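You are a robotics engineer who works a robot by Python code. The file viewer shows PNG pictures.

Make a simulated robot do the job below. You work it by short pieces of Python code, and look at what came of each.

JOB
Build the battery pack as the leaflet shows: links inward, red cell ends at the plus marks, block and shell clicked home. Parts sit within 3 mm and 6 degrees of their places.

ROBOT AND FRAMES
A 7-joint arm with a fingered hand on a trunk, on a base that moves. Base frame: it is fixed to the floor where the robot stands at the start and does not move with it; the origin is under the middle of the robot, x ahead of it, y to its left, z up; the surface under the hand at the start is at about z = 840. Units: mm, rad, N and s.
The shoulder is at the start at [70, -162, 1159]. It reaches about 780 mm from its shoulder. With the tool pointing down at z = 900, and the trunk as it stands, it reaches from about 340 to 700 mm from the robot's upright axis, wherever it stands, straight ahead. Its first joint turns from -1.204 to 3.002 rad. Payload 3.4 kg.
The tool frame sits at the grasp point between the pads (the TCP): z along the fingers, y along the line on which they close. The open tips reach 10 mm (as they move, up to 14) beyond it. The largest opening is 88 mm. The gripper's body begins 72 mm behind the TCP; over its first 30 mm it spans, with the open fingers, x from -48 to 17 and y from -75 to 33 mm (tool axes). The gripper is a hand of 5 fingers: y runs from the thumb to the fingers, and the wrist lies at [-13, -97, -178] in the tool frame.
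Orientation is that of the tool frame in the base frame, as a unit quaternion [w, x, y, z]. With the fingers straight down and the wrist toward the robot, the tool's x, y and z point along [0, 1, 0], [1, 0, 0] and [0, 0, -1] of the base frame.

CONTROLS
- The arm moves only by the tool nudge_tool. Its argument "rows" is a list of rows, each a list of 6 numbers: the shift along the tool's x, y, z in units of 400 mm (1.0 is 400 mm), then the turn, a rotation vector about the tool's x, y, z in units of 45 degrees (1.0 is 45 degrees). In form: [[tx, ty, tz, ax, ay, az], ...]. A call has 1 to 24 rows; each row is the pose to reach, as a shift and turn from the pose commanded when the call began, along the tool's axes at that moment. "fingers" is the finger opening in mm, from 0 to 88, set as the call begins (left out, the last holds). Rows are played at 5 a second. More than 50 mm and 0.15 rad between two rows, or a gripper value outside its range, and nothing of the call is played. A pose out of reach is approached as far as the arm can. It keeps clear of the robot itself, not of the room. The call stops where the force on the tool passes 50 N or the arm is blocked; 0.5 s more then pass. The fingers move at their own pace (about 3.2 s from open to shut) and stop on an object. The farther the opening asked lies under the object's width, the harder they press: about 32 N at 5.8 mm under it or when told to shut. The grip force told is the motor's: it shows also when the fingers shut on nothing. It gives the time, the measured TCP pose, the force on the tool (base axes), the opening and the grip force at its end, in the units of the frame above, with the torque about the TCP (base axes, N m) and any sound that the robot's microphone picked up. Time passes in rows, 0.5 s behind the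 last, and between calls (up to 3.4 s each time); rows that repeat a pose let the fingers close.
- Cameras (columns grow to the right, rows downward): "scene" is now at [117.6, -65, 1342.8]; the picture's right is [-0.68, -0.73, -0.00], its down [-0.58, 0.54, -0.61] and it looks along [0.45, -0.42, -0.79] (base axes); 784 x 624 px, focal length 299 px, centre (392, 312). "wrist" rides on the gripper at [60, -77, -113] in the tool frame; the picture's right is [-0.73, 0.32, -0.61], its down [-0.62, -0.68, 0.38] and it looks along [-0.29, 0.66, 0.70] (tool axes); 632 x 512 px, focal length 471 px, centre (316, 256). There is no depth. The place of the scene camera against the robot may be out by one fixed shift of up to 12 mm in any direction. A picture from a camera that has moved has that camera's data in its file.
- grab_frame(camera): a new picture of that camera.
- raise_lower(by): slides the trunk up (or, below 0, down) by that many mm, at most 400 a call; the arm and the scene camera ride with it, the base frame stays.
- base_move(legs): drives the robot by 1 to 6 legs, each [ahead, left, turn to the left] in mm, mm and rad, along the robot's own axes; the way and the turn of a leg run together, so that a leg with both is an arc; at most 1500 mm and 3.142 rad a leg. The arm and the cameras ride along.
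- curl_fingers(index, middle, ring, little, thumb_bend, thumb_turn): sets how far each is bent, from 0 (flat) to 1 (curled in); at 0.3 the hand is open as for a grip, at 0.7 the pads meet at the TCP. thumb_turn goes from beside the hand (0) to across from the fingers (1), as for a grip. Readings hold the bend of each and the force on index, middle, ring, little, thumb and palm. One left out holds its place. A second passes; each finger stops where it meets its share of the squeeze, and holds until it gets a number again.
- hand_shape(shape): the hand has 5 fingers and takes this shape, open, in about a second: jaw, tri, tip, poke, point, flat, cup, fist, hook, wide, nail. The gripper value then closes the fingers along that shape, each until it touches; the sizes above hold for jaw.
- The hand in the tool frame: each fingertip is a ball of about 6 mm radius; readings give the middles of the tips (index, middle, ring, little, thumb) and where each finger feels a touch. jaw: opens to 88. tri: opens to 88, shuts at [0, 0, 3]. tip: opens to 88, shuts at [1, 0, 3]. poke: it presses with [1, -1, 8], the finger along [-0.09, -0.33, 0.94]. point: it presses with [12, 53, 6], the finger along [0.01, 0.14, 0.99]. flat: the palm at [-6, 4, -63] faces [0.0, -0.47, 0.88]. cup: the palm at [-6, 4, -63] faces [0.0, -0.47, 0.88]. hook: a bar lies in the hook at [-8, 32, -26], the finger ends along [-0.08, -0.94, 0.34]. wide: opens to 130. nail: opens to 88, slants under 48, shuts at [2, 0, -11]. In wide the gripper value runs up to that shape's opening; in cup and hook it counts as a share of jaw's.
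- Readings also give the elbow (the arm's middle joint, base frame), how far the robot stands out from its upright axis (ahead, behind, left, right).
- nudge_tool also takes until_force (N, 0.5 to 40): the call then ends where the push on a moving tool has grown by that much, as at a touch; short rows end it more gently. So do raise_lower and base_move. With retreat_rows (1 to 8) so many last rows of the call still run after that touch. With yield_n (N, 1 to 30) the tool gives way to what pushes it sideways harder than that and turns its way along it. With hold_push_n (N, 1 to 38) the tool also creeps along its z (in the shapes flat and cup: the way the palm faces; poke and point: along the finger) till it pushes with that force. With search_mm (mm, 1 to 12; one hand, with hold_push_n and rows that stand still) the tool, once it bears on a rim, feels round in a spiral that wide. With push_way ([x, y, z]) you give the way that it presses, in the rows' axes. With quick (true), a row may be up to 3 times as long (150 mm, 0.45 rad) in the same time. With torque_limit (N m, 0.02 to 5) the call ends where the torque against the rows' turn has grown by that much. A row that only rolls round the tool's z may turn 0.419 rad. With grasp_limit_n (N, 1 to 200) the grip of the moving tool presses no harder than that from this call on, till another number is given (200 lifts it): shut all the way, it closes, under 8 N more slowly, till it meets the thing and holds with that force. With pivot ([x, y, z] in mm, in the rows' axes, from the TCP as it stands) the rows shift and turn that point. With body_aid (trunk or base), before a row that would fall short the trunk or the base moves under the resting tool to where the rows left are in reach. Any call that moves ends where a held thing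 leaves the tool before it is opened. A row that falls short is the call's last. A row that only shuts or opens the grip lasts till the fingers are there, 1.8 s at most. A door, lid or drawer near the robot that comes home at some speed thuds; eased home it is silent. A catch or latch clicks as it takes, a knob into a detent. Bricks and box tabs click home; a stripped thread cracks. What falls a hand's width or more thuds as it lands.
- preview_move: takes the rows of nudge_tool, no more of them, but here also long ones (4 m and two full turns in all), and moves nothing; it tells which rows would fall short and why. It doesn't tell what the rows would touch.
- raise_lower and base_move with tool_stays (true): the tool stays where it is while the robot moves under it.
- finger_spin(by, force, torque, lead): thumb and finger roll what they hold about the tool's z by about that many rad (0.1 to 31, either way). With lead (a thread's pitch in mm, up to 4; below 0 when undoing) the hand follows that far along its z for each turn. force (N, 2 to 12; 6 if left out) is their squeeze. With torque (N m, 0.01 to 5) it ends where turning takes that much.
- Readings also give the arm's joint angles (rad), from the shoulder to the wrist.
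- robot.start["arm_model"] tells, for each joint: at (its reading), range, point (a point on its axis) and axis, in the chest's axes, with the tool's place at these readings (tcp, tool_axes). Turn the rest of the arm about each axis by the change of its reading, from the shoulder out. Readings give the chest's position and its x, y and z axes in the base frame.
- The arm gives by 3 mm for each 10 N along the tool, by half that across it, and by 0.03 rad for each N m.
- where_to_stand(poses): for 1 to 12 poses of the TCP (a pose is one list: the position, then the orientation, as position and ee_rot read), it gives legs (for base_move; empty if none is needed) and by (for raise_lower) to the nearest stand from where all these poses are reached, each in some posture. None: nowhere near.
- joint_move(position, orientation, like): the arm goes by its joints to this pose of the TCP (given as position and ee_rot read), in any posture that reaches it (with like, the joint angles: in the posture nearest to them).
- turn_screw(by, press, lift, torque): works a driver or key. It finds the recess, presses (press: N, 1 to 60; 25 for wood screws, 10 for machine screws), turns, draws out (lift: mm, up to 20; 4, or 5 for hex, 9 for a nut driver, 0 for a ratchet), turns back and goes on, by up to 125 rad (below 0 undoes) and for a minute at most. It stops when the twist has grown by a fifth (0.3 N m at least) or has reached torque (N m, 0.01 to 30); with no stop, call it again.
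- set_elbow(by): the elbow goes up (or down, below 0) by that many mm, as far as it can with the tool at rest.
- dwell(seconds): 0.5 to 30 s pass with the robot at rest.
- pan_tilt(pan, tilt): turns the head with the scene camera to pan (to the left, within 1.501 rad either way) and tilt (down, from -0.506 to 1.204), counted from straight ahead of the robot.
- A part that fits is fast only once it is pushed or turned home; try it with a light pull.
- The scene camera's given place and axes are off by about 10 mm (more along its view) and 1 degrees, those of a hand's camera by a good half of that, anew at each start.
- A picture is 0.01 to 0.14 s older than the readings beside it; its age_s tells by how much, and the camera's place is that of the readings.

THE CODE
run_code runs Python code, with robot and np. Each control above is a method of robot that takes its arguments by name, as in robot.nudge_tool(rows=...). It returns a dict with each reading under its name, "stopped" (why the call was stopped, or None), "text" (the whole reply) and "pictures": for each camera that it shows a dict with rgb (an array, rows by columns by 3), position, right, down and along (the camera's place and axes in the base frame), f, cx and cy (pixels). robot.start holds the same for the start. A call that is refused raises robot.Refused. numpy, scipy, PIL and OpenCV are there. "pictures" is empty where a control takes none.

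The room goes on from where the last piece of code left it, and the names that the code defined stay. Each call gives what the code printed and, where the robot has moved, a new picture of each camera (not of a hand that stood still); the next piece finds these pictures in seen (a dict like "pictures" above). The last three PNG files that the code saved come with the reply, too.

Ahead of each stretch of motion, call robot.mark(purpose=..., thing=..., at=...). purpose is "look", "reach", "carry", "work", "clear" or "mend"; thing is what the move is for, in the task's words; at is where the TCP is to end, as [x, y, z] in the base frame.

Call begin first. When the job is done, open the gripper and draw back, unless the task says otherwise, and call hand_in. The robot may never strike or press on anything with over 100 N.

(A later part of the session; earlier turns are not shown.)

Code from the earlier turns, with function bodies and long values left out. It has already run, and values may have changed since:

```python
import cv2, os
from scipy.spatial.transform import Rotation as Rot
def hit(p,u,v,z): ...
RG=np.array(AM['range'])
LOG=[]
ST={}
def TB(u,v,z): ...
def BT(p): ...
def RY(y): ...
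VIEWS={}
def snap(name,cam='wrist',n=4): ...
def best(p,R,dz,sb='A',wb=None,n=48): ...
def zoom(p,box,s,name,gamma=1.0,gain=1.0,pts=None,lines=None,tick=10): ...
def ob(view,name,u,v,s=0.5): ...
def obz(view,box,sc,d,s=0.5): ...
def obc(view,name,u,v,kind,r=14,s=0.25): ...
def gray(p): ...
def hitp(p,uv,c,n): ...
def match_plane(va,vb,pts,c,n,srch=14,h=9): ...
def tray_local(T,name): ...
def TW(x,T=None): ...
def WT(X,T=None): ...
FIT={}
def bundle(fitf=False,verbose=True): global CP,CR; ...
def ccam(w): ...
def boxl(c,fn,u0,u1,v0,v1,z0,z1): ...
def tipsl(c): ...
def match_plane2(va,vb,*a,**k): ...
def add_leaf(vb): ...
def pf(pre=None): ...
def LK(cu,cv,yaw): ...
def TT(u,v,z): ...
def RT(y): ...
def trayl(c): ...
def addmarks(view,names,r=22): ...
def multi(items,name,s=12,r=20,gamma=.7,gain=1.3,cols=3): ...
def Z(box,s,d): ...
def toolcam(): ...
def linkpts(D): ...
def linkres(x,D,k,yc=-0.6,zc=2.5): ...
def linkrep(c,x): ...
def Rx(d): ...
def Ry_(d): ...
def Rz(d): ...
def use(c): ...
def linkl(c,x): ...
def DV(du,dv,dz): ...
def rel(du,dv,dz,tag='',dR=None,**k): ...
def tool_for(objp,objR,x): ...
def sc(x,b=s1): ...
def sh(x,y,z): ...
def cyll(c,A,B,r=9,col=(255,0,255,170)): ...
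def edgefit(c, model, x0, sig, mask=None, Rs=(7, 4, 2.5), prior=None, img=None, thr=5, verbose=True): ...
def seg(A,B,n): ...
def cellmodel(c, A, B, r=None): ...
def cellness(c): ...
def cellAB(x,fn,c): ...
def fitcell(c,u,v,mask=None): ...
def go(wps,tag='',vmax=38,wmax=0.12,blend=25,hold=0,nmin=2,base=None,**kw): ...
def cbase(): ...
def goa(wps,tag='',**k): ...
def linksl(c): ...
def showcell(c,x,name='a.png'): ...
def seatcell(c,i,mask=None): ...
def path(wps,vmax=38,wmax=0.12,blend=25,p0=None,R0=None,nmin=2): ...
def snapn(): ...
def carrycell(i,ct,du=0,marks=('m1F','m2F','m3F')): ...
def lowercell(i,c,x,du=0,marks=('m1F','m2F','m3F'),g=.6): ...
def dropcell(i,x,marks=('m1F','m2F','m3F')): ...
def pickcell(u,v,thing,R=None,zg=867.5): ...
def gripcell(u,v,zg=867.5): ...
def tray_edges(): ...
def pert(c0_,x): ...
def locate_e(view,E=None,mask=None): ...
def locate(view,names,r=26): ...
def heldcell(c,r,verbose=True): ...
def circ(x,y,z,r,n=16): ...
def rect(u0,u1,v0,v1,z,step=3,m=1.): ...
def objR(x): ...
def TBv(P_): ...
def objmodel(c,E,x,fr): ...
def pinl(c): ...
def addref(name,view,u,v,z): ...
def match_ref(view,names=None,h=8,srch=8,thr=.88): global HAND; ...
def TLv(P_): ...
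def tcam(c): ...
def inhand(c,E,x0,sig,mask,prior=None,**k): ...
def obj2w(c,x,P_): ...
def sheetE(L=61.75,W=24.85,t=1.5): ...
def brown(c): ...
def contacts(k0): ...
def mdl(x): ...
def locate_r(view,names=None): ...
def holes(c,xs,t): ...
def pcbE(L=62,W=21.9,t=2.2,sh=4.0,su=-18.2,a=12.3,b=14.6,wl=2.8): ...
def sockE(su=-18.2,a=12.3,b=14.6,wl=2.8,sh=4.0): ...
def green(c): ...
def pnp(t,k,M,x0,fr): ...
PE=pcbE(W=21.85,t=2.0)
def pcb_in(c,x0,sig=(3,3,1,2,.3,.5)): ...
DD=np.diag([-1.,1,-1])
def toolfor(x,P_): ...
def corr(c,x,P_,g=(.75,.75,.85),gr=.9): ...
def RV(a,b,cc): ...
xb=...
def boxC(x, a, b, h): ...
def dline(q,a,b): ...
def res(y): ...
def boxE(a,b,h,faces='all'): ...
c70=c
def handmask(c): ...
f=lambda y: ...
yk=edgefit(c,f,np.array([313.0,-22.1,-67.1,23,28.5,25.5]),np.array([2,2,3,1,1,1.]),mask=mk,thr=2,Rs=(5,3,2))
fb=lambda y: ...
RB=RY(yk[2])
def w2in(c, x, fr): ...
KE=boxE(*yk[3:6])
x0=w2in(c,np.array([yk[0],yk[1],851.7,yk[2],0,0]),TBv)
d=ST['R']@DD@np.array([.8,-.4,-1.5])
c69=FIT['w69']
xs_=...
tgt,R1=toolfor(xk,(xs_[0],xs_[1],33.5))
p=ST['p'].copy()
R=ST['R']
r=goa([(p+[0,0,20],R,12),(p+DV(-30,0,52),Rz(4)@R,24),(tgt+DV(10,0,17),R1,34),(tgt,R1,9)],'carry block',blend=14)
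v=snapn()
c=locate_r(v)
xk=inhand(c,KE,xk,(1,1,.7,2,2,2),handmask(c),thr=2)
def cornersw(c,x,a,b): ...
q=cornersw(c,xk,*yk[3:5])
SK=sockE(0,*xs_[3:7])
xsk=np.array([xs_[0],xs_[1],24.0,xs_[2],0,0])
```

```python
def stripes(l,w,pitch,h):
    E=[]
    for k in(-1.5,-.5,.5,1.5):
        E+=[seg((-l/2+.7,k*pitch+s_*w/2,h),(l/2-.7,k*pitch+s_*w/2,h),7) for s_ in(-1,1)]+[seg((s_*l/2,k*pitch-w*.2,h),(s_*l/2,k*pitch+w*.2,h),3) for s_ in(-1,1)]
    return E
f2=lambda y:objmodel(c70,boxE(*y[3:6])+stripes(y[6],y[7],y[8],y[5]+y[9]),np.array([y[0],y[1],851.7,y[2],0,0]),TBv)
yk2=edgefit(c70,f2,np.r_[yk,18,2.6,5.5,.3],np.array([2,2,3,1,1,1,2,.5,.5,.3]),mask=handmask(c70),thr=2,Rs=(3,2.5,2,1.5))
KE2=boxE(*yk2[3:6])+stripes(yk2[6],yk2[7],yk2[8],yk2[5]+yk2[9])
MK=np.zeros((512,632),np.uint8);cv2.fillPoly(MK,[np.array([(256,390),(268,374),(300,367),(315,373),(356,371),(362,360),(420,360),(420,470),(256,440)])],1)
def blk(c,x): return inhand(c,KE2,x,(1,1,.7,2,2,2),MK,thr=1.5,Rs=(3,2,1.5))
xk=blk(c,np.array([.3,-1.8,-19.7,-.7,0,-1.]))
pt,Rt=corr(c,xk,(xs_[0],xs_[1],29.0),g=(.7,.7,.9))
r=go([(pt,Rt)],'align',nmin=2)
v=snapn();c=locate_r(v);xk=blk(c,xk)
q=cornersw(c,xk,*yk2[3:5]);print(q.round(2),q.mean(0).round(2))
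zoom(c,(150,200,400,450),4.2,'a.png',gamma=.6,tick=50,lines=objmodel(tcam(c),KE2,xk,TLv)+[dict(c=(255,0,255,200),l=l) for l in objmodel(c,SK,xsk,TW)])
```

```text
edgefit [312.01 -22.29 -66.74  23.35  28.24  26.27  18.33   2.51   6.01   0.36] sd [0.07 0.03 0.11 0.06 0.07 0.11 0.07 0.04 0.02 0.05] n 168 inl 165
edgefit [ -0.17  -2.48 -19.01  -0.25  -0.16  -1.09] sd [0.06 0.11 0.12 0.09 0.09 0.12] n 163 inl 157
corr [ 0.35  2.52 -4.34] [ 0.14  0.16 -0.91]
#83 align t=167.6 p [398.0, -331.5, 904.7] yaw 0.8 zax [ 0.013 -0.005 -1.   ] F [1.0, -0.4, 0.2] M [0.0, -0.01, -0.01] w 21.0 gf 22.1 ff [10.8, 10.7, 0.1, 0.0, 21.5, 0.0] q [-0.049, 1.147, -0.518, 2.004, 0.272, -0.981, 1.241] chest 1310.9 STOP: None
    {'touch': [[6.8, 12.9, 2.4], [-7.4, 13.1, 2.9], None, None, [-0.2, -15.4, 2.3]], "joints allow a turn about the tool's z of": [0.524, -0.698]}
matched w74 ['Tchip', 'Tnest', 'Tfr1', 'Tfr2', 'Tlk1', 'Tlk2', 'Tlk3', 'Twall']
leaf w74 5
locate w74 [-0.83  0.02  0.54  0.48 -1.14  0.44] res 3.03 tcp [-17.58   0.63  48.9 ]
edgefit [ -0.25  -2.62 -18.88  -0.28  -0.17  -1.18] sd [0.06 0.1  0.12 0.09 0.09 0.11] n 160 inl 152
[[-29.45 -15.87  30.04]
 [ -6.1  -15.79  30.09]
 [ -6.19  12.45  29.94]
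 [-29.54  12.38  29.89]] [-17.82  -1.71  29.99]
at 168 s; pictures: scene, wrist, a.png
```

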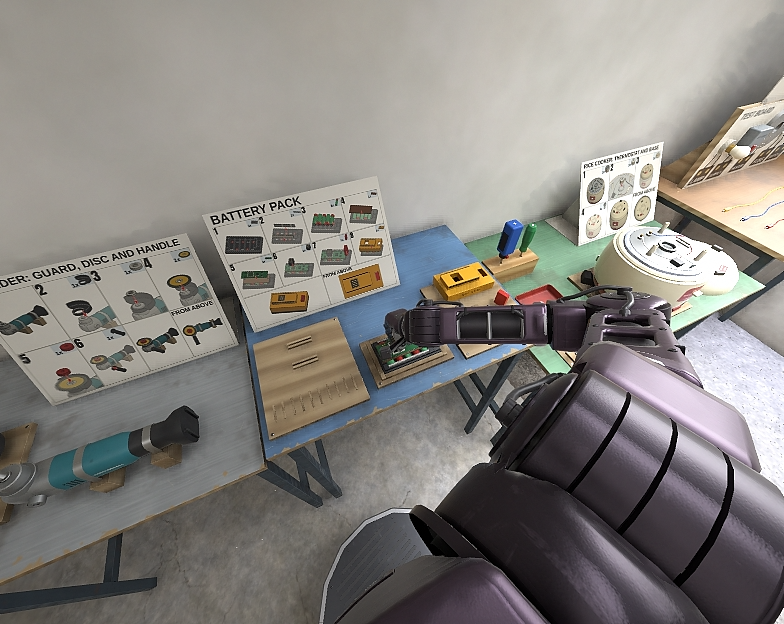

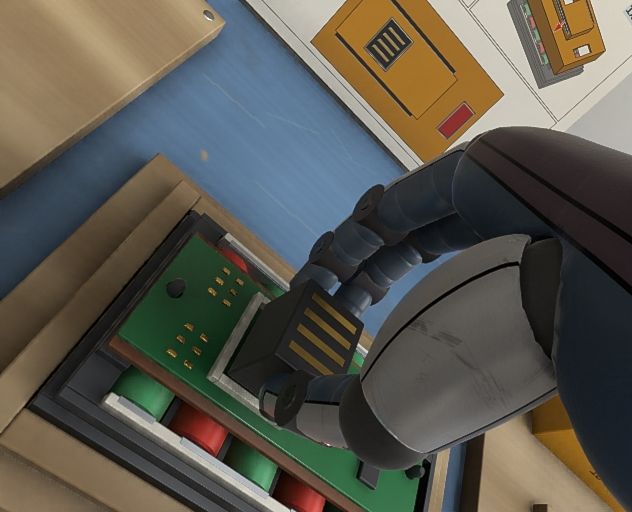

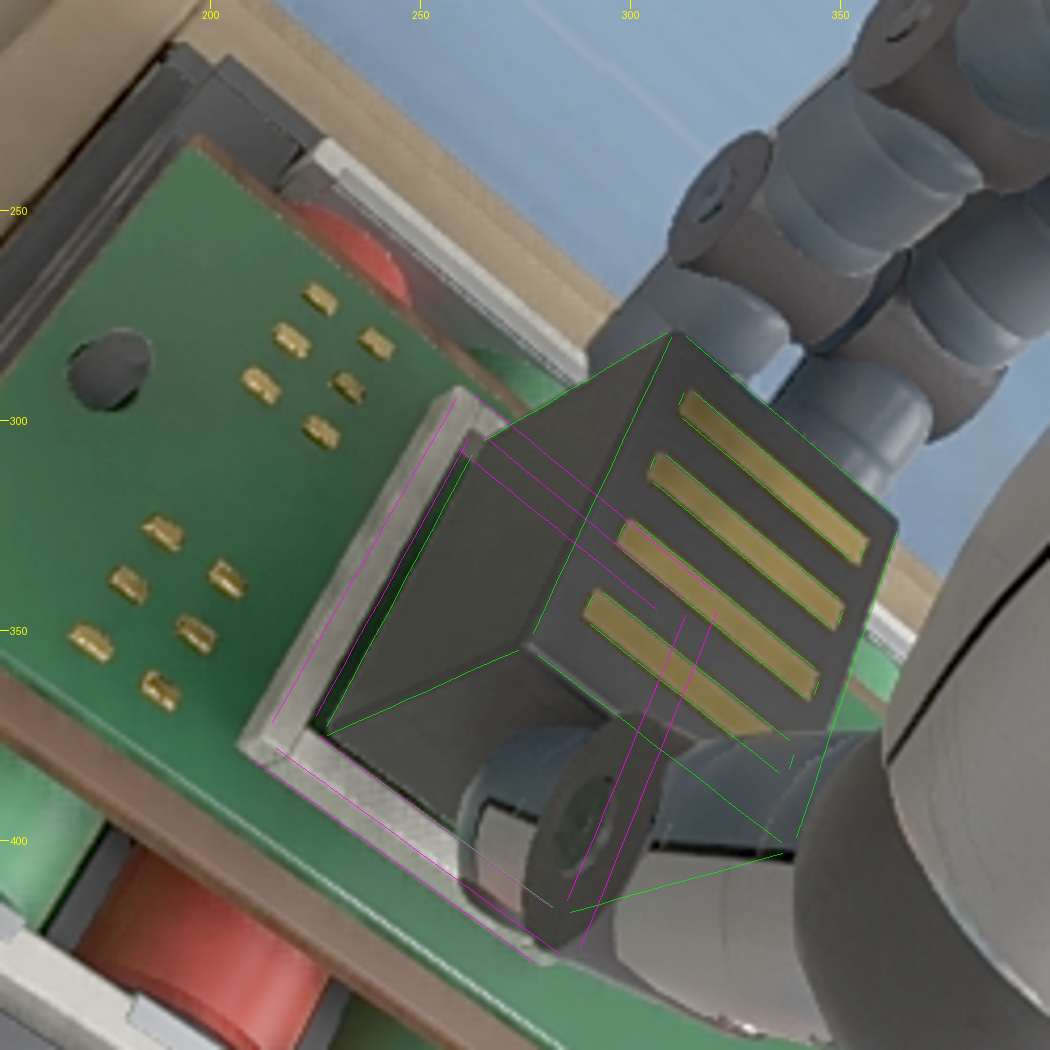

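```python
p=ST['p'].copy();R=RV(0,0,-.2)@ST['R']
r=go([(p+DV(.15,1.1,-.5),R,1.0),(p+DV(.15,1.1,-6),R,1.6)],'down',blend=0,until_force=4)
def blk(c,x): return inhand(c,KE2,x,(1,1,.7,2,2,2),MK,thr=1.5,Rs=(3,2,1.5))
v=snapn();c=locate_r(v);xk=blk(c,xk)
q=cornersw(c,xk,*yk2[3:5]);print(q.round(2),q.mean(0).round(2))
zoom(c,(150,200,400,450),4.2,'a.png',gamma=.6,tick=50,lines=[dict(c=(255,0,255,200),l=l) for l in objmodel(c,SK,xsk,TW)])
```

```text
#84 down t=169.4 p [399.6, -333.0, 902.3] yaw 0.8 zax [ 0.016 -0.006 -1.   ] F [-0.9, 0.3, 1.3] M [-0.05, 0.03, -0.03] w 21.0 gf 22.2 ff [10.2, 11.4, 0.0, 0.1, 21.9, 0.0] q [-0.044, 1.136, -0.52, 1.991, 0.271, -0.979, 1.234] chest 1310.9 STOP: stopped in row 7: the force on the tool changed by as much as was asked; the commanded pose now lies on the row's line, as far along as the tool got
    {'touch': [[7.0, 13.1, 3.7], [-7.8, 13.2, 2.9], None, None, [-1.4, -15.9, 2.8]], "joints allow a turn about the tool's z of": [0.524, -0.698], 'stopped in row 7': "the force on the tool changed by as much as was asked; the commanded pose now lies on the row's line, as far along as the tool got"}
matched w75 ['Tchip', 'Tnest', 'Tfr1', 'Tfr2', 'Tlk1', 'Tlk2', 'Tlk3', 'Twall']
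leaf w75 4
locate w75 [-0.94  0.8   0.02  0.77 -0.55 -0.16] res 3.14 tcp [-18.07   2.01  46.19]
edgefit [ -0.02  -2.69 -18.67   0.66   0.12  -1.08] sd [0.07 0.1  0.11 0.12 0.1  0.12] n 156 inl 146
[[-29.49 -14.73  27.55]
 [ -6.14 -14.27  27.49]
 [ -6.69  13.96  27.41]
 [-30.03  13.51  27.47]] [-18.09  -0.38  27.48]
at 169 s; pictures: scene, wrist, a.png
```

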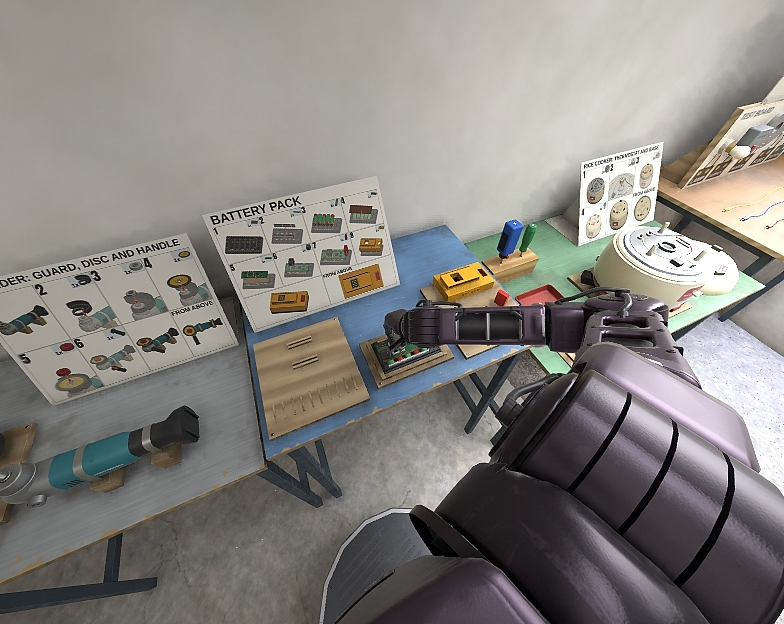

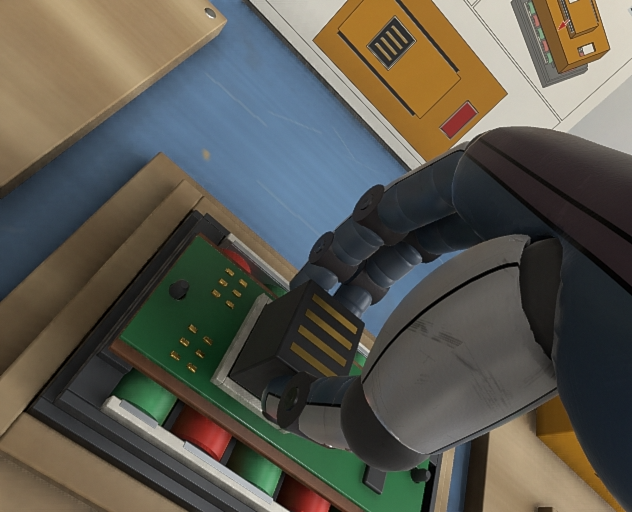

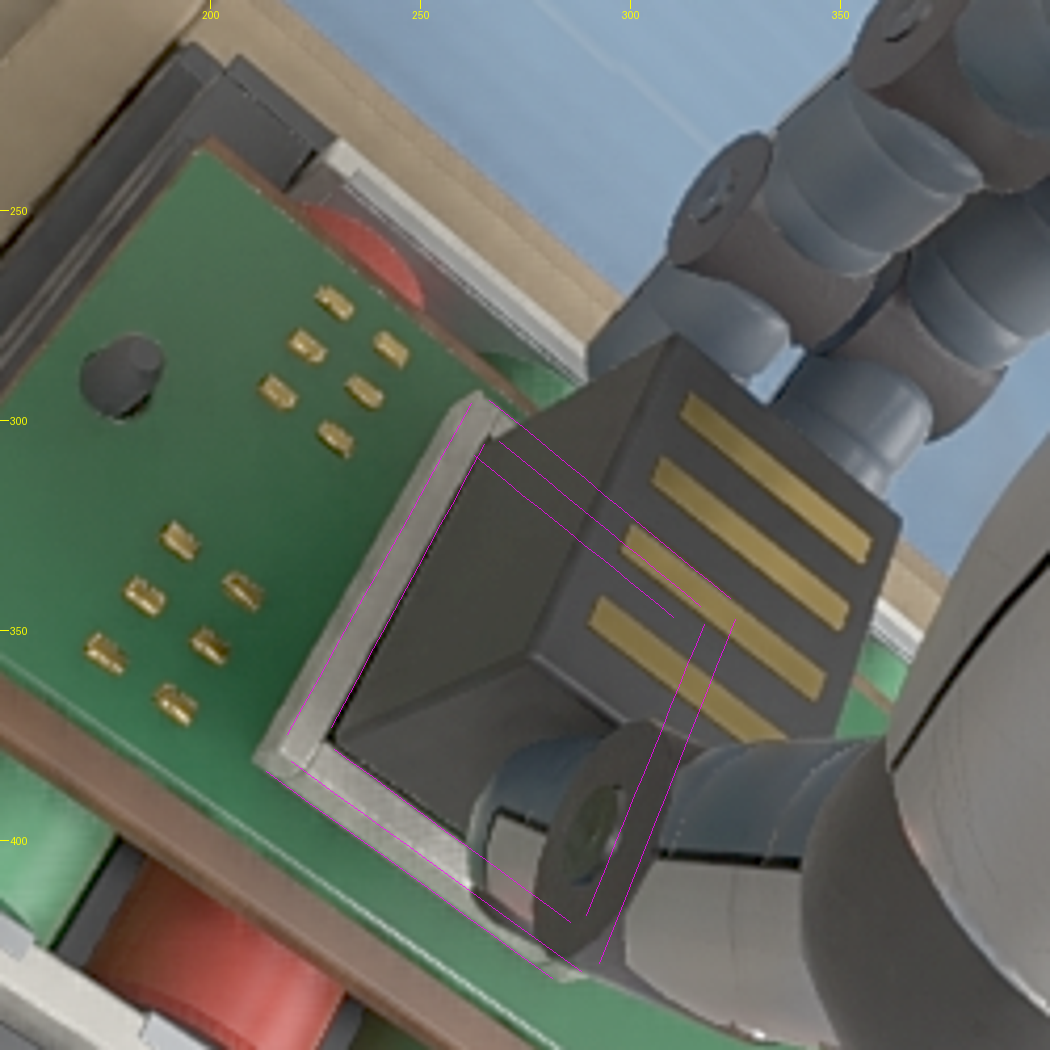

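```python
snap('t',n=12);ct=dict(c,rgb=VIEWS['t']['rgb'])
multi([(ct,232,378),(ct,268,306),(ct,255,392)],'a.png',s=16,r=14,gamma=.55,gain=1.3)
print(robot.grab_frame(camera='scene')['text'])
sc=snap('s7','scene');zoom(sc,(370,320,430,375),16,'b.png',gamma=.7,tick=10)
```

```text
taken
at 169 s; pictures: a.png, b.png
```

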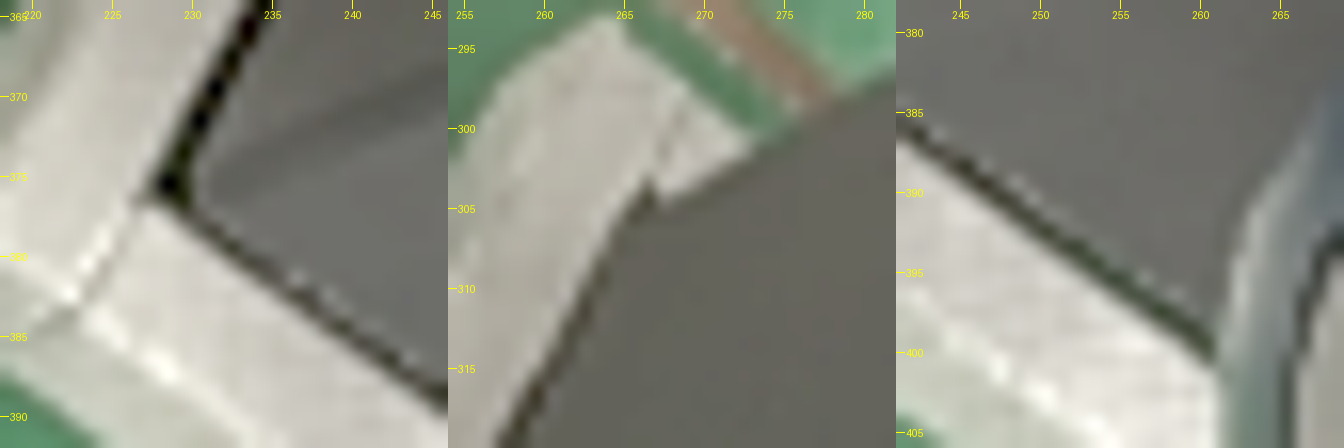

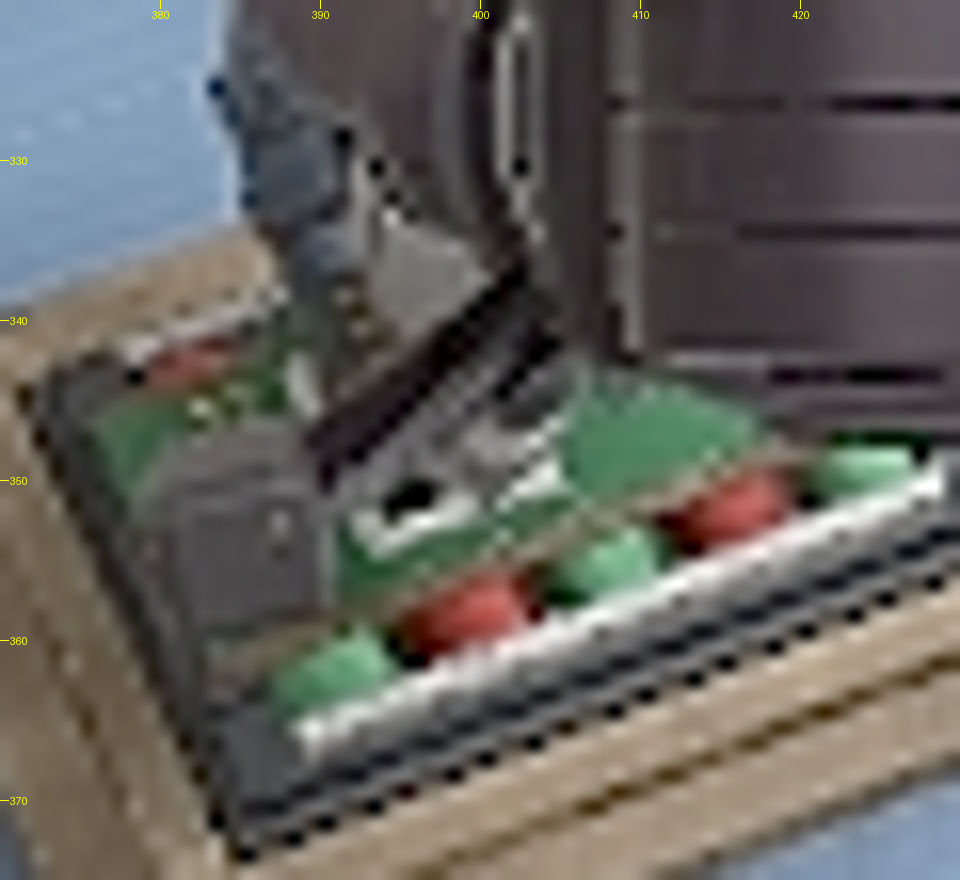

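```python
zr=TT(0,0,27.7)[2]
for nm,uv in dict(rimNL=(227.2,376),blkNL=(230,375.6),rimFL=(266.8,302.6),blkFL=(266.5,305.8),rimN=(260,401),blkN=(260.5,398.6)).items(): print(nm,WT(hit(c,*uv,zr)).round(2))
print(WT(c['position']))
for i in(-3,-2,-1): print(LOG[i]['r']['fingertips'])
# board pose now
xb2=edgefit(c,lambda x:objmodel(c,PE,x,TW),xb,np.array([1,1,.3,1,.3,.5]),mask=handmask(c)|MK,img=green(c),Rs=(3,2,2))
```

```text
rimNL [-29.82 -14.54  27.7 ]
blkNL [-29.1  -13.91  27.7 ]
rimFL [-29.8   15.28  27.7 ]
blkFL [-29.35  14.17  27.7 ]
rimN [-16.66 -14.81  27.7 ]
blkN [-16.85 -14.08  27.7 ]
[-73.69739834 -76.0466934  153.90872768]
[[7.5, 15.8, 3.2], [-8.6, 16.5, 3.1], [-20.5, -3.8, -54.7], [-31.3, -5.0, -59.6], [-0.7, -19.5, 1.6]]
[[7.5, 15.8, 3.2], [-8.6, 16.5, 3.1], [-20.5, -3.8, -54.7], [-31.3, -5.0, -59.6], [-0.7, -19.5, 1.6]]
[[7.5, 15.8, 3.2], [-8.6, 16.5, 3.1], [-20.7, -3.3, -55.1], [-31.3, -5.0, -59.6], [-0.9, -19.0, 2.1]]
edgefit [ 0.61  0.02 23.97 -0.07  0.14 -1.8 ] sd [0.04 0.14 0.27 0.1  0.19 0.23] n 109 inl 103
at 169 s; pictures: none, as the robot has not moved
```

```python
p=ST['p'].copy();R=ST['R']
robot.mark(purpose='work',thing='terminal block',at=(p-[0,0,4]).round(1).tolist())
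r=go([(p+DV(0,0,-11),R,1.6)],'press',blend=0,until_force=22)
print(r['text'][-400:])
v=snapn();c=locate_r(v);xk=inhand(c,KE2,xk,(2,2,2,2,2,2),MK,thr=1.5,Rs=(5,3,2,1.5))
q=cornersw(c,xk,*yk2[3:5]);print(q.round(2),q.mean(0).round(2))
zoom(c,(150,200,400,450),4.2,'a.png',gamma=.6,tick=50,lines=objmodel(tcam(c),KE2,xk,TLv)+[dict(c=(255,0,255,200),l=l) for l in objmodel(c,SK,xsk,TW)])
```

```text
#85 press t=171.4 p [400.5, -332.0, 898.4] yaw 0.8 zax [ 0.017 -0.003 -1.   ] F [-3.3, 1.6, 14.0] M [0.02, 0.17, -0.05] w 21.2 gf 22.5 ff [10.5, 10.2, 0.1, 0.0, 24.4, 0.1] q [-0.038, 1.121, -0.525, 1.965, 0.264, -0.962, 1.225] chest 1311.1 STOP: None
    {'touch': [[7.3, 12.5, 2.9], [-8.3, 11.7, 3.1], None, None, [-1.3, -16.1, 2.3]], "joints allow a turn about the tool's z of": [0.524, -0.698], 'heard': 'snap'}
5, 0.264, -0.962, 1.225]
elbow: [87.7, -434.0, 1164.7]
joints allow a turn about the tool's z of: [0.524, -0.698]
trunk travel left (down, up): [-798.0, 142.0]
robot x, y, heading: [-2.1, 0.2, 0.0]
stands out: [445.0, 261.0, 261.0, 510.0]
chest position: [-3.2, -1.5, 1311.1]
chest axes: [[1.0, -0.0001, 0.002], [0.0001, 1.0, 0.001], [-0.002, -0.001, 1.0]]
head pan, tilt: [-0.752, 0.913]
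heard: snap
matched w76 ['Tchip', 'Tnest', 'Tfr1', 'Tfr2', 'Tlk1', 'Tlk2', 'Tlk3', 'Twall']
leaf w76 4
locate w76 [-0.85  0.33  0.73 -0.24 -1.28  0.11] res 2.95 tcp [-18.15   2.47  41.78]
edgefit [  2.45   0.32 -21.21  -0.09  -0.61   0.83] sd [0.07 0.11 0.13 0.12 0.1  0.13] n 160 inl 144
[[-27.36 -10.98  20.02]
 [ -4.   -10.83  20.19]
 [ -4.19  17.4   21.14]
 [-27.54  17.25  20.96]] [-15.77   3.21  20.58]
at 171 s; pictures: scene, wrist, a.png
```

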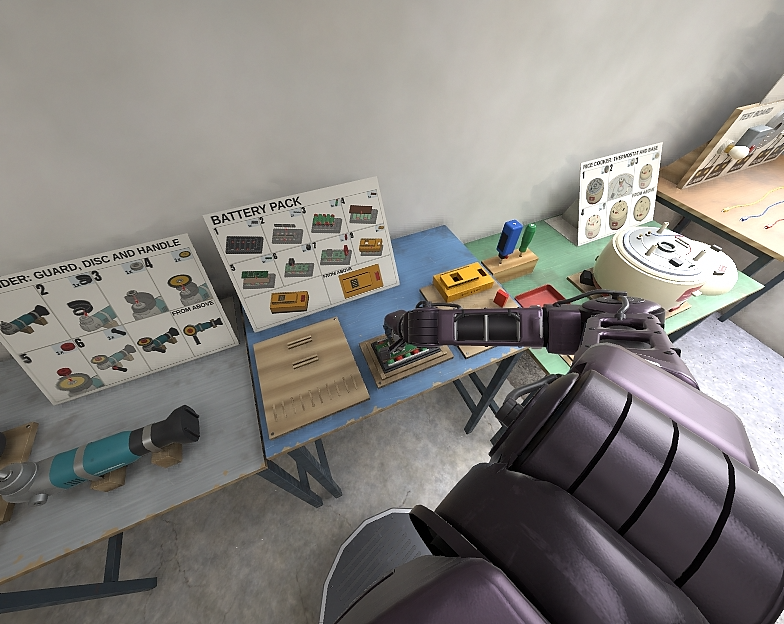

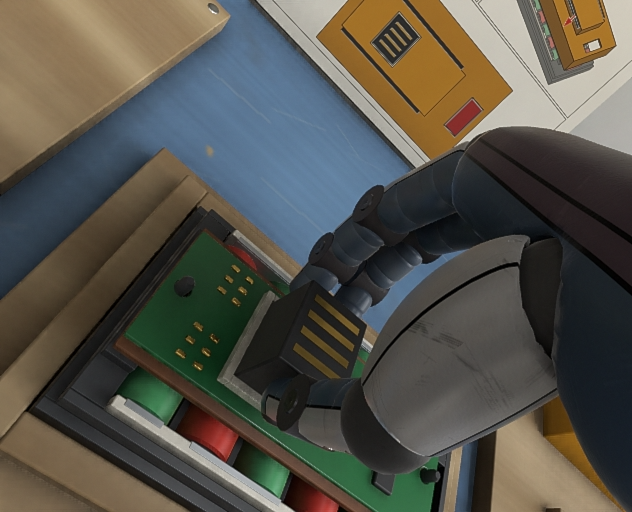

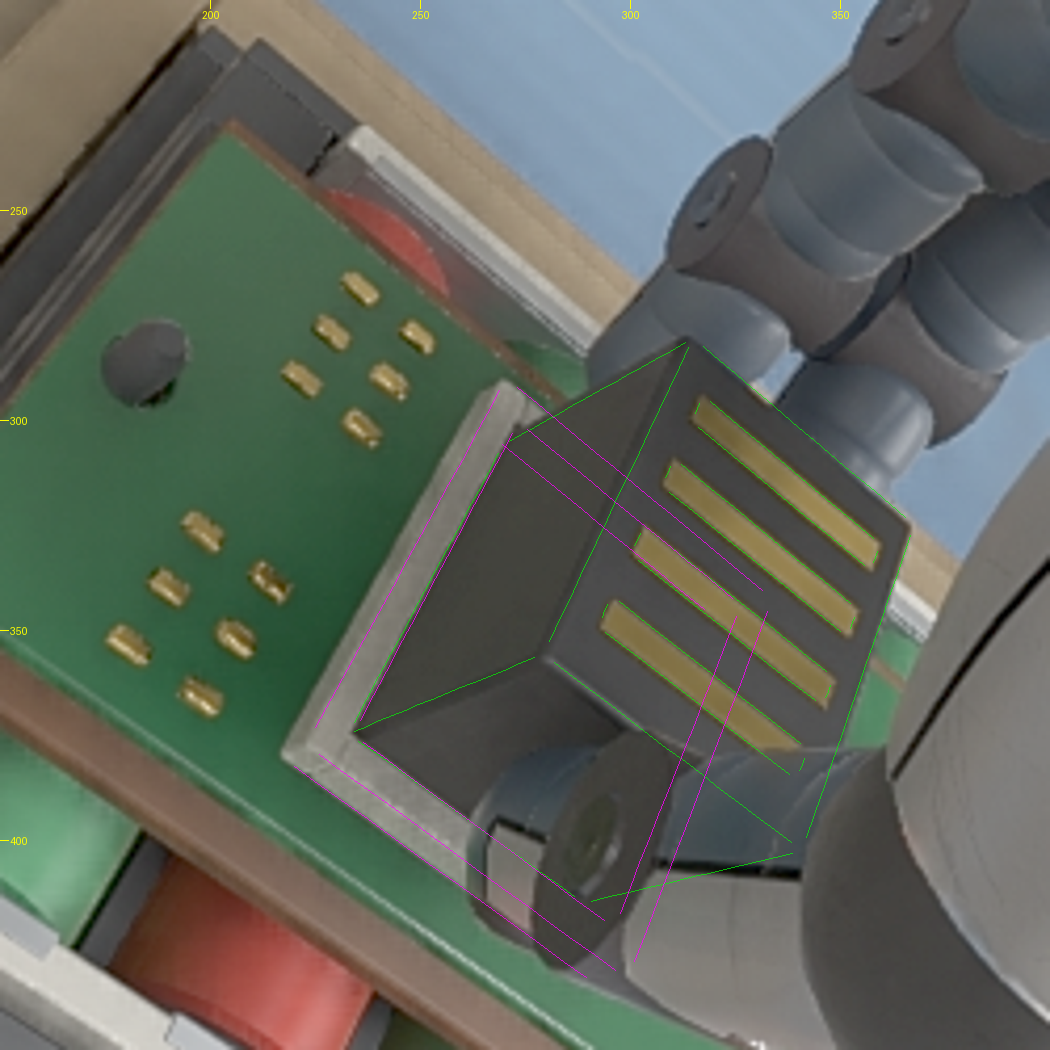

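```python
r=go([(ST['p']+DV(0.2,-.3,8.3),ST['R'],3)],'light pull',blend=0,hold=2)
v=snapn();c=locate_r(v)
KT=rect(-yk2[3]/2,yk2[3]/2,-yk2[4]/2,yk2[4]/2,yk2[5],1.5)+stripes(yk2[6],yk2[7],yk2[8],yk2[5]+yk2[9])
for n in('w76',v):
    cc=FIT[n];print(n)
    xb2=edgefit(cc,lambda x:objmodel(cc,PE,x,TW),xb+[0,0,.5,0,0,0],np.array([.2,.2,2,.3,1,1]),mask=handmask(cc)|MK,img=green(cc),Rs=(5,3,2,2))
    xk2=edgefit(cc,lambda x:objmodel(cc,KT,x,TW),np.array([-17.3,0.2,WT(cc['tp'])[2]-18.3,0,0,0]),np.array([.1,.1,2,1,1,1]),mask=MK,thr=1.5,Rs=(4,3,2,1.5))
zoom(c,(100,200,450,512),3.2,'a.png',gamma=.6,tick=50,lines=[dict(c=(255,0,255,200),l=l) for l in objmodel(c,SK,xsk,TW)]+objmodel(c,PE,xb,TW))
```

```text
#86 light pull t=172.9 p [399.9, -332.9, 900.9] yaw 0.5 zax [ 0.014  0.    -1.   ] F [0.1, 2.9, 0.3] M [0.01, 0.03, 0.03] w 20.3 gf 22.2 ff [10.7, 10.0, 0.0, 0.0, 21.3, 0.0] q [-0.049, 1.127, -0.517, 1.983, 0.264, -0.972, 1.237] chest 1311.7 STOP: None
    {'mean force': [0.37, 2.83, -0.65], 'touch': [[7.2, 12.4, 2.9], [-8.8, 12.2, 3.0], None, None, [-1.0, -16.3, 2.1]], "joints allow a turn about the tool's z of": [0.524, -0.698]}
matched w77 ['Tchip', 'Tnest', 'Tfr1', 'Tfr2', 'Tlk1', 'Twall']
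leaf w77 5
locate w77 [-0.56  1.21 -0.22 -0.48  0.52 -0.17] res 1.47 tcp [-18.04   2.    44.09]
w76
edgefit [ 0.62 -0.1  24.18 -0.14  0.02 -1.83] sd [0.05 0.18 0.34 0.11 0.21 0.28] n 96 inl 92
edgefit [-17.4    0.31  23.09   0.75   0.36  -0.15] sd [0.08 0.09 0.09 0.13 0.13 0.13] n 115 inl 112
w77
edgefit [ 0.74 -0.12 24.8  -0.12  0.2  -1.59] sd [0.05 0.18 0.36 0.11 0.24 0.29] n 94 inl 87
edgefit [-17.34   0.24  24.16   0.71   0.6    0.06] sd [0.08 0.09 0.09 0.13 0.13 0.13] n 117 inl 113
at 173 s; pictures: scene, wrist, a.png
```

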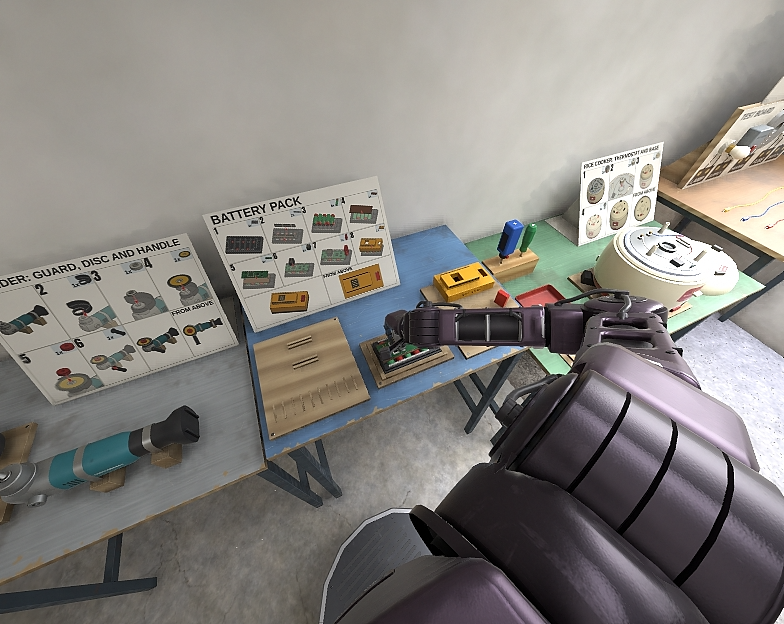

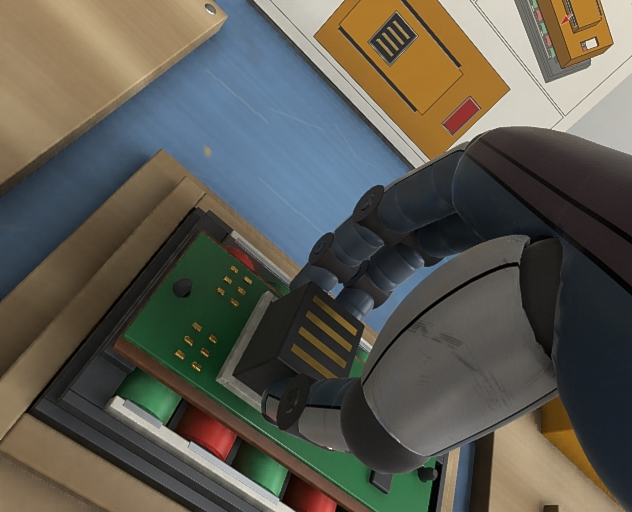

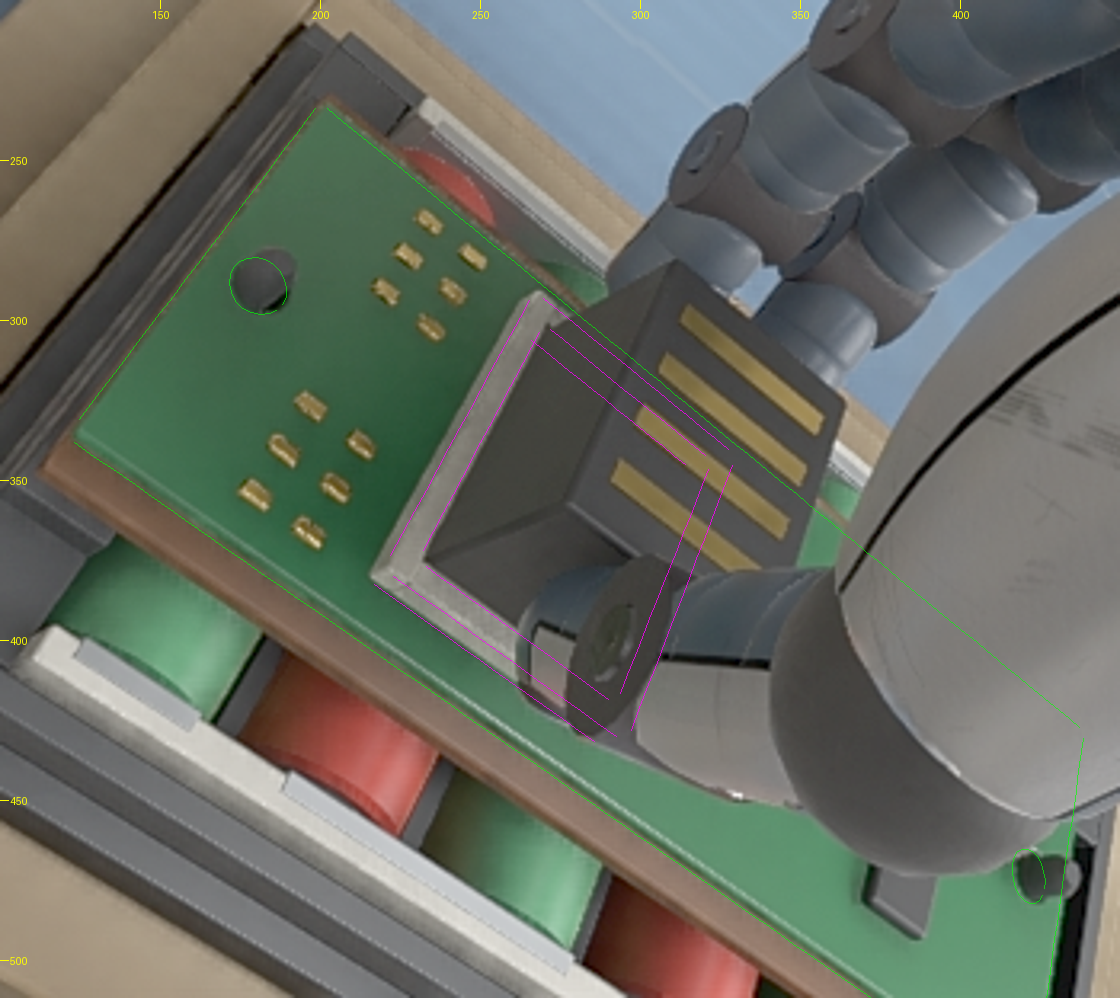

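```python
r=go([(ST['p']+DV(-.4,0,1.8),ST['R'],1.0)],'light pull',blend=0,hold=2,until_force=4)
v=snapn();c=cc=locate_r(v)
xb2=edgefit(cc,lambda x:objmodel(cc,PE,x,TW),xb+[0,0,1.5,0,0,0],np.array([.2,.2,2,.3,1,1]),mask=handmask(cc)|MK,img=green(cc),Rs=(5,3,2,2))
xk2=edgefit(cc,lambda x:objmodel(cc,KT,x,TW),np.array([-17.4,0.2,WT(cc['tp'])[2]-19.9,0,0,0]),np.array([.1,.1,2,1,1,1]),mask=MK,thr=1.5,Rs=(4,3,2,1.5))
zoom(c,(100,200,450,512),3.2,'a.png',gamma=.6,tick=50,lines=[dict(c=(255,0,255,200),l=l) for l in objmodel(c,SK,xsk,TW)]+objmodel(c,PE,xb,TW))
```

```text
#87 light pull t=174.3 p [400.0, -332.9, 901.8] yaw 0.4 zax [ 0.017 -0.003 -1.   ] F [-0.9, 1.7, -0.2] M [0.02, 0.03, 0.03] w 20.5 gf 21.9 ff [10.6, 9.6, 0.0, 0.0, 21.3, 0.0] q [-0.049, 1.133, -0.515, 1.99, 0.267, -0.977, 1.237] chest 1311.8 STOP: None
    {'mean force': [-0.06, 1.38, -0.02], 'touch': [[7.5, 11.6, 2.7], [-8.8, 12.3, 3.2], None, None, [-0.8, -16.5, 2.3]], "joints allow a turn about the tool's z of": [0.524, -0.698]}
matched w78 ['Tchip', 'Tnest', 'Tfr1', 'Tfr2', 'Tlk1', 'Twall']
leaf w78 4
locate w78 [-0.86  0.97  0.2   0.66  0.64  1.22] res 1.9 tcp [-17.81   2.19  45.97]
edgefit [ 0.64 -0.04 26.4  -0.2   1.33 -1.44] sd [0.05 0.18 0.36 0.11 0.25 0.29] n 97 inl 88
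edgefit [-17.43   0.26  26.17   0.63   1.95   0.1 ] sd [0.08 0.09 0.09 0.13 0.13 0.13] n 116 inl 115
at 174 s; pictures: scene, wrist, a.png
```

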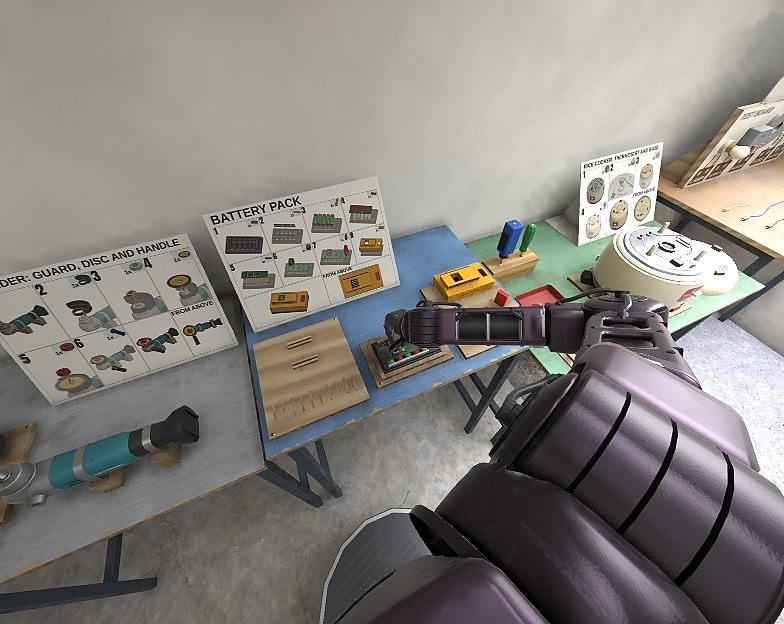

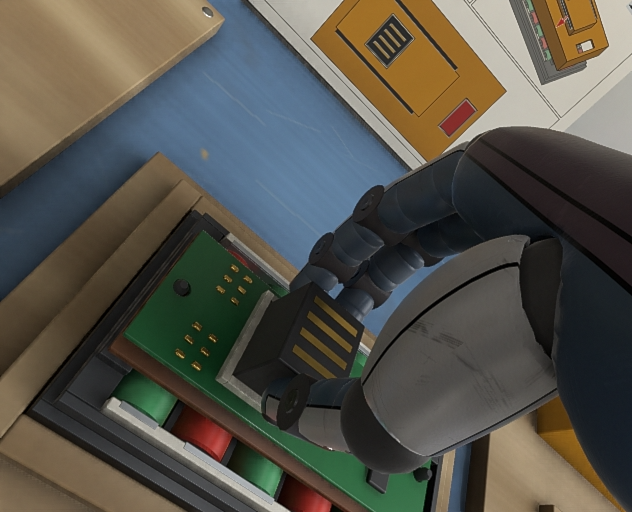

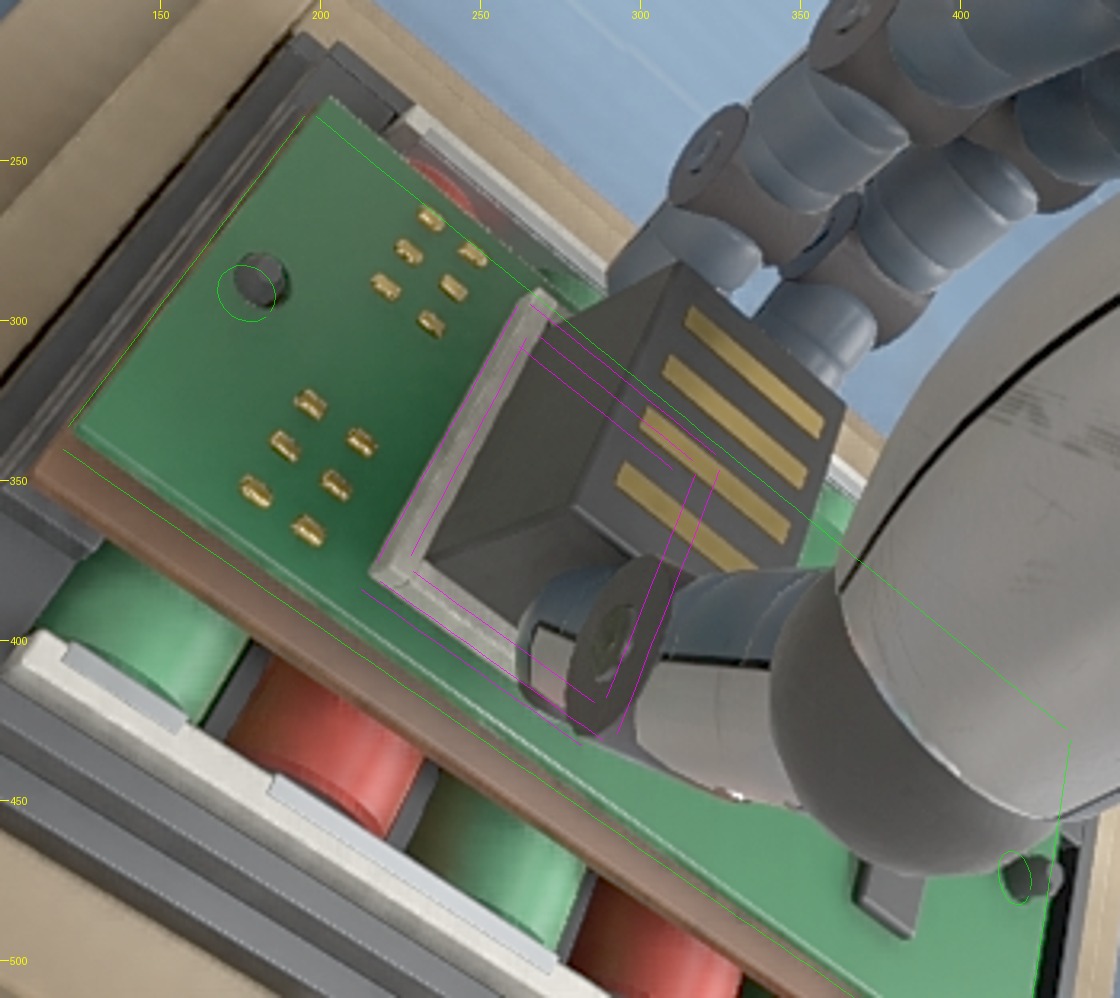

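```python
r=go([(ST['p']+DV(-.1,0,-2.8),ST['R'],2)],'set back',blend=0)
robot.mark(purpose='clear',thing='terminal block',at=(ST['p']+[0,0,25]).round(1).tolist())
r=rel(0,0,0,'release',fingers=46)
v=snapn();c=cc=locate_r(v)
xb2=edgefit(cc,lambda x:objmodel(cc,PE,x,TW),xb,np.array([.4,.3,2,.3,1,1]),mask=handmask(cc),img=green(cc),Rs=(5,3,2,2))
xk2=edgefit(cc,lambda x:objmodel(cc,KT,x,TW),np.array([-17.4,0.2,23.4,0,0,0]),np.array([.1,.1,2,1,1,1]),mask=handmask(cc),thr=1.5,Rs=(4,3,2,1.5))
zoom(c,(100,200,450,512),3.2,'a.png',gamma=.6,tick=50,lines=[dict(c=(255,0,255,200),l=l) for l in objmodel(c,SK,xsk,TW)]+objmodel(c,PE,xb,TW))
print(RG.round(2).tolist())
for nm,p,h in[('btn',TB(304.9,42.5,888),19.45),('btn',TB(304.9,42.5,888),-70.55),('pock',TT(69.65,0,36),0),('pock',TT(69.65,0,66),0),('pock',TT(69.65,0,36),-90),('pock',TT(69.65,0,66),-90),('shell',TB(245,143,890),0),('shellon',TT(5,0,45),0),('shellover',TT(5,0,100),0)]:
    for dz in(150,110,80):
        b=best(p,RY(h),dz);print(nm,h,dz,None if b is None else (b[1].round(2).tolist(),round(b[2],2),b[3]))
```

```text
#88 set back t=175.3 p [400.4, -331.5, 898.5] yaw 0.4 zax [ 0.018 -0.004 -1.   ] F [-0.9, 0.6, 0.5] M [0.01, 0.06, 0.03] w 20.5 gf 21.9 ff [10.6, 10.1, 0.0, 0.1, 21.4, 0.1] q [-0.049, 1.124, -0.518, 1.983, 0.26, -0.976, 1.237] chest 1311.8 STOP: None
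    {'touch': [[7.0, 12.5, 2.4], [-8.4, 12.9, 2.8], None, None, [-1.3, -15.8, 1.5]], "joints allow a turn about the tool's z of": [0.524, -0.698]}
#89 release t=176.8 p [400.4, -331.6, 898.3] yaw 0.4 zax [ 0.018 -0.004 -1.   ] F [-0.1, 0.0, 0.1] M [-0.03, 0.0, 0.01] w 46.1 gf 0.1 ff [0.0, 0.1, 0.0, 0.0, 0.1, 0.0] q [-0.049, 1.124, -0.517, 1.983, 0.258, -0.976, 1.237] chest 1311.6 STOP: None
    {'mean force': [-0.05, 0.34, 0.34], "joints allow a turn about the tool's z of": [0.524, -0.698]}
matched w79 ['Tchip', 'Tnest', 'Tfr1', 'Tfr2', 'Tlk1', 'Tlk2', 'Tlk3', 'Twall']
leaf w79 5
locate w79 [-0.64  0.08  0.3   1.26 -1.22 -0.08] res 4.26 tcp [-18.27   2.09  42.73]
edgefit [ 0.67 -0.11 23.88 -0.21  0.23 -1.46] sd [0.06 0.25 0.48 0.12 0.21 0.38] n 93 inl 86
edgefit [-17.49   0.3   23.27   0.78   0.54   0.15] sd [0.08 0.08 0.09 0.13 0.13 0.13] n 131 inl 131
[[-1.15, 2.97], [-0.4, 2.57], [-2.57, 2.57], [0.03, 2.51], [-2.86, 2.86], [-1.41, 1.41], [-3.0, 3.0]]
btn 19.45 150 None
btn 19.45 110 ([0.86, 1.38, -1.95, 0.63, 0.22, 0.77, 1.48], np.float64(0.6), 4)
btn 19.45 80 ([-0.13, 1.43, -0.47, 0.78, -0.49, 0.75, 1.81], np.float64(0.66), 6)
btn -70.55 150 ([1.01, 1.35, -1.91, 1.1, -2.19, 0.73, -1.2], np.float64(0.66), 3)
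btn -70.55 110 ([0.5, 1.45, -1.15, 1.24, -2.27, 0.91, -1.33], np.float64(0.51), 6)
btn -70.55 80 ([-0.25, 1.4, -0.16, 1.31, -2.36, 1.08, -1.48], np.float64(0.34), 6)
pock 0 150 ([0.1, 1.43, -0.9, 1.85, 0.22, -0.61, 1.55], np.float64(0.66), 4)
pock 0 110 ([-0.59, 1.42, -0.06, 1.96, 0.41, -0.69, 1.31], np.float64(0.55), 4)
pock 0 80 ([-0.62, 1.15, 0.28, 2.03, 0.62, -0.92, 0.85], np.float64(0.49), 4)
pock 0 150 ([-0.49, 1.41, -0.19, 1.93, 0.38, -0.68, 1.33], np.float64(0.58), 4)
pock 0 110 ([-0.62, 1.15, 0.28, 2.03, 0.62, -0.92, 0.85], np.float64(0.49), 4)
pock 0 80 ([-0.69, 1.16, 0.42, 2.09, 0.69, -0.98, 0.82], np.float64(0.43), 4)
pock -90 150 ([1.45, 1.02, -2.32, 1.66, -2.05, 1.33, -0.32], np.float64(0.09), 6)
pock -90 110 ([1.66, 1.04, -2.47, 1.76, -1.99, 1.36, -0.32], np.float64(0.06), 6)
pock -90 80 ([1.81, 1.05, -2.57, 1.83, -1.95, 1.38, -0.33], np.float64(-0.0), 3)
pock -90 150 ([1.6, 1.04, -2.43, 1.74, -2.01, 1.35, -0.32], np.float64(0.07), 6)
pock -90 110 ([1.81, 1.05, -2.57, 1.83, -1.95, 1.38, -0.33], np.float64(-0.0), 3)
pock -90 80 ([1.85, 1.14, -2.47, 1.89, -1.96, 1.51, -0.39], np.float64(-0.1), 6)
shell 0 150 ([0.99, 1.03, -2.23, 0.37, 0.27, 0.52, 1.97], np.float64(0.33), 4)
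shell 0 110 ([0.67, 1.22, -1.08, 0.7, 2.03, -0.52, -0.53], np.float64(0.67), 4)
shell 0 80 ([0.7, 1.31, -1.11, 0.83, 1.94, -0.54, -0.39], np.float64(0.8), 4)
shellon 0 150 ([1.06, 1.35, -1.9, 1.97, 0.18, -0.81, 1.77], np.float64(0.54), 4)
shellon 0 110 ([0.78, 1.44, -1.48, 2.08, 0.32, -0.87, 1.57], np.float64(0.43), 4)
shellon 0 80 ([0.06, 1.45, -0.62, 2.15, 0.45, -0.95, 1.39], np.float64(0.37), 4)
shellover 0 150 ([0.12, 1.42, -0.71, 2.11, 0.4, -0.93, 1.41], np.float64(0.4), 4)
shellover 0 110 ([-0.31, 1.38, -0.11, 2.2, 0.55, -1.05, 1.23], np.float64(0.32), 4)
shellover 0 80 ([-0.46, 1.41, 0.12, 2.25, -2.5, 1.1, -1.95], np.float64(0.27), 4)
at 177 s; pictures: scene, wrist, a.png
```

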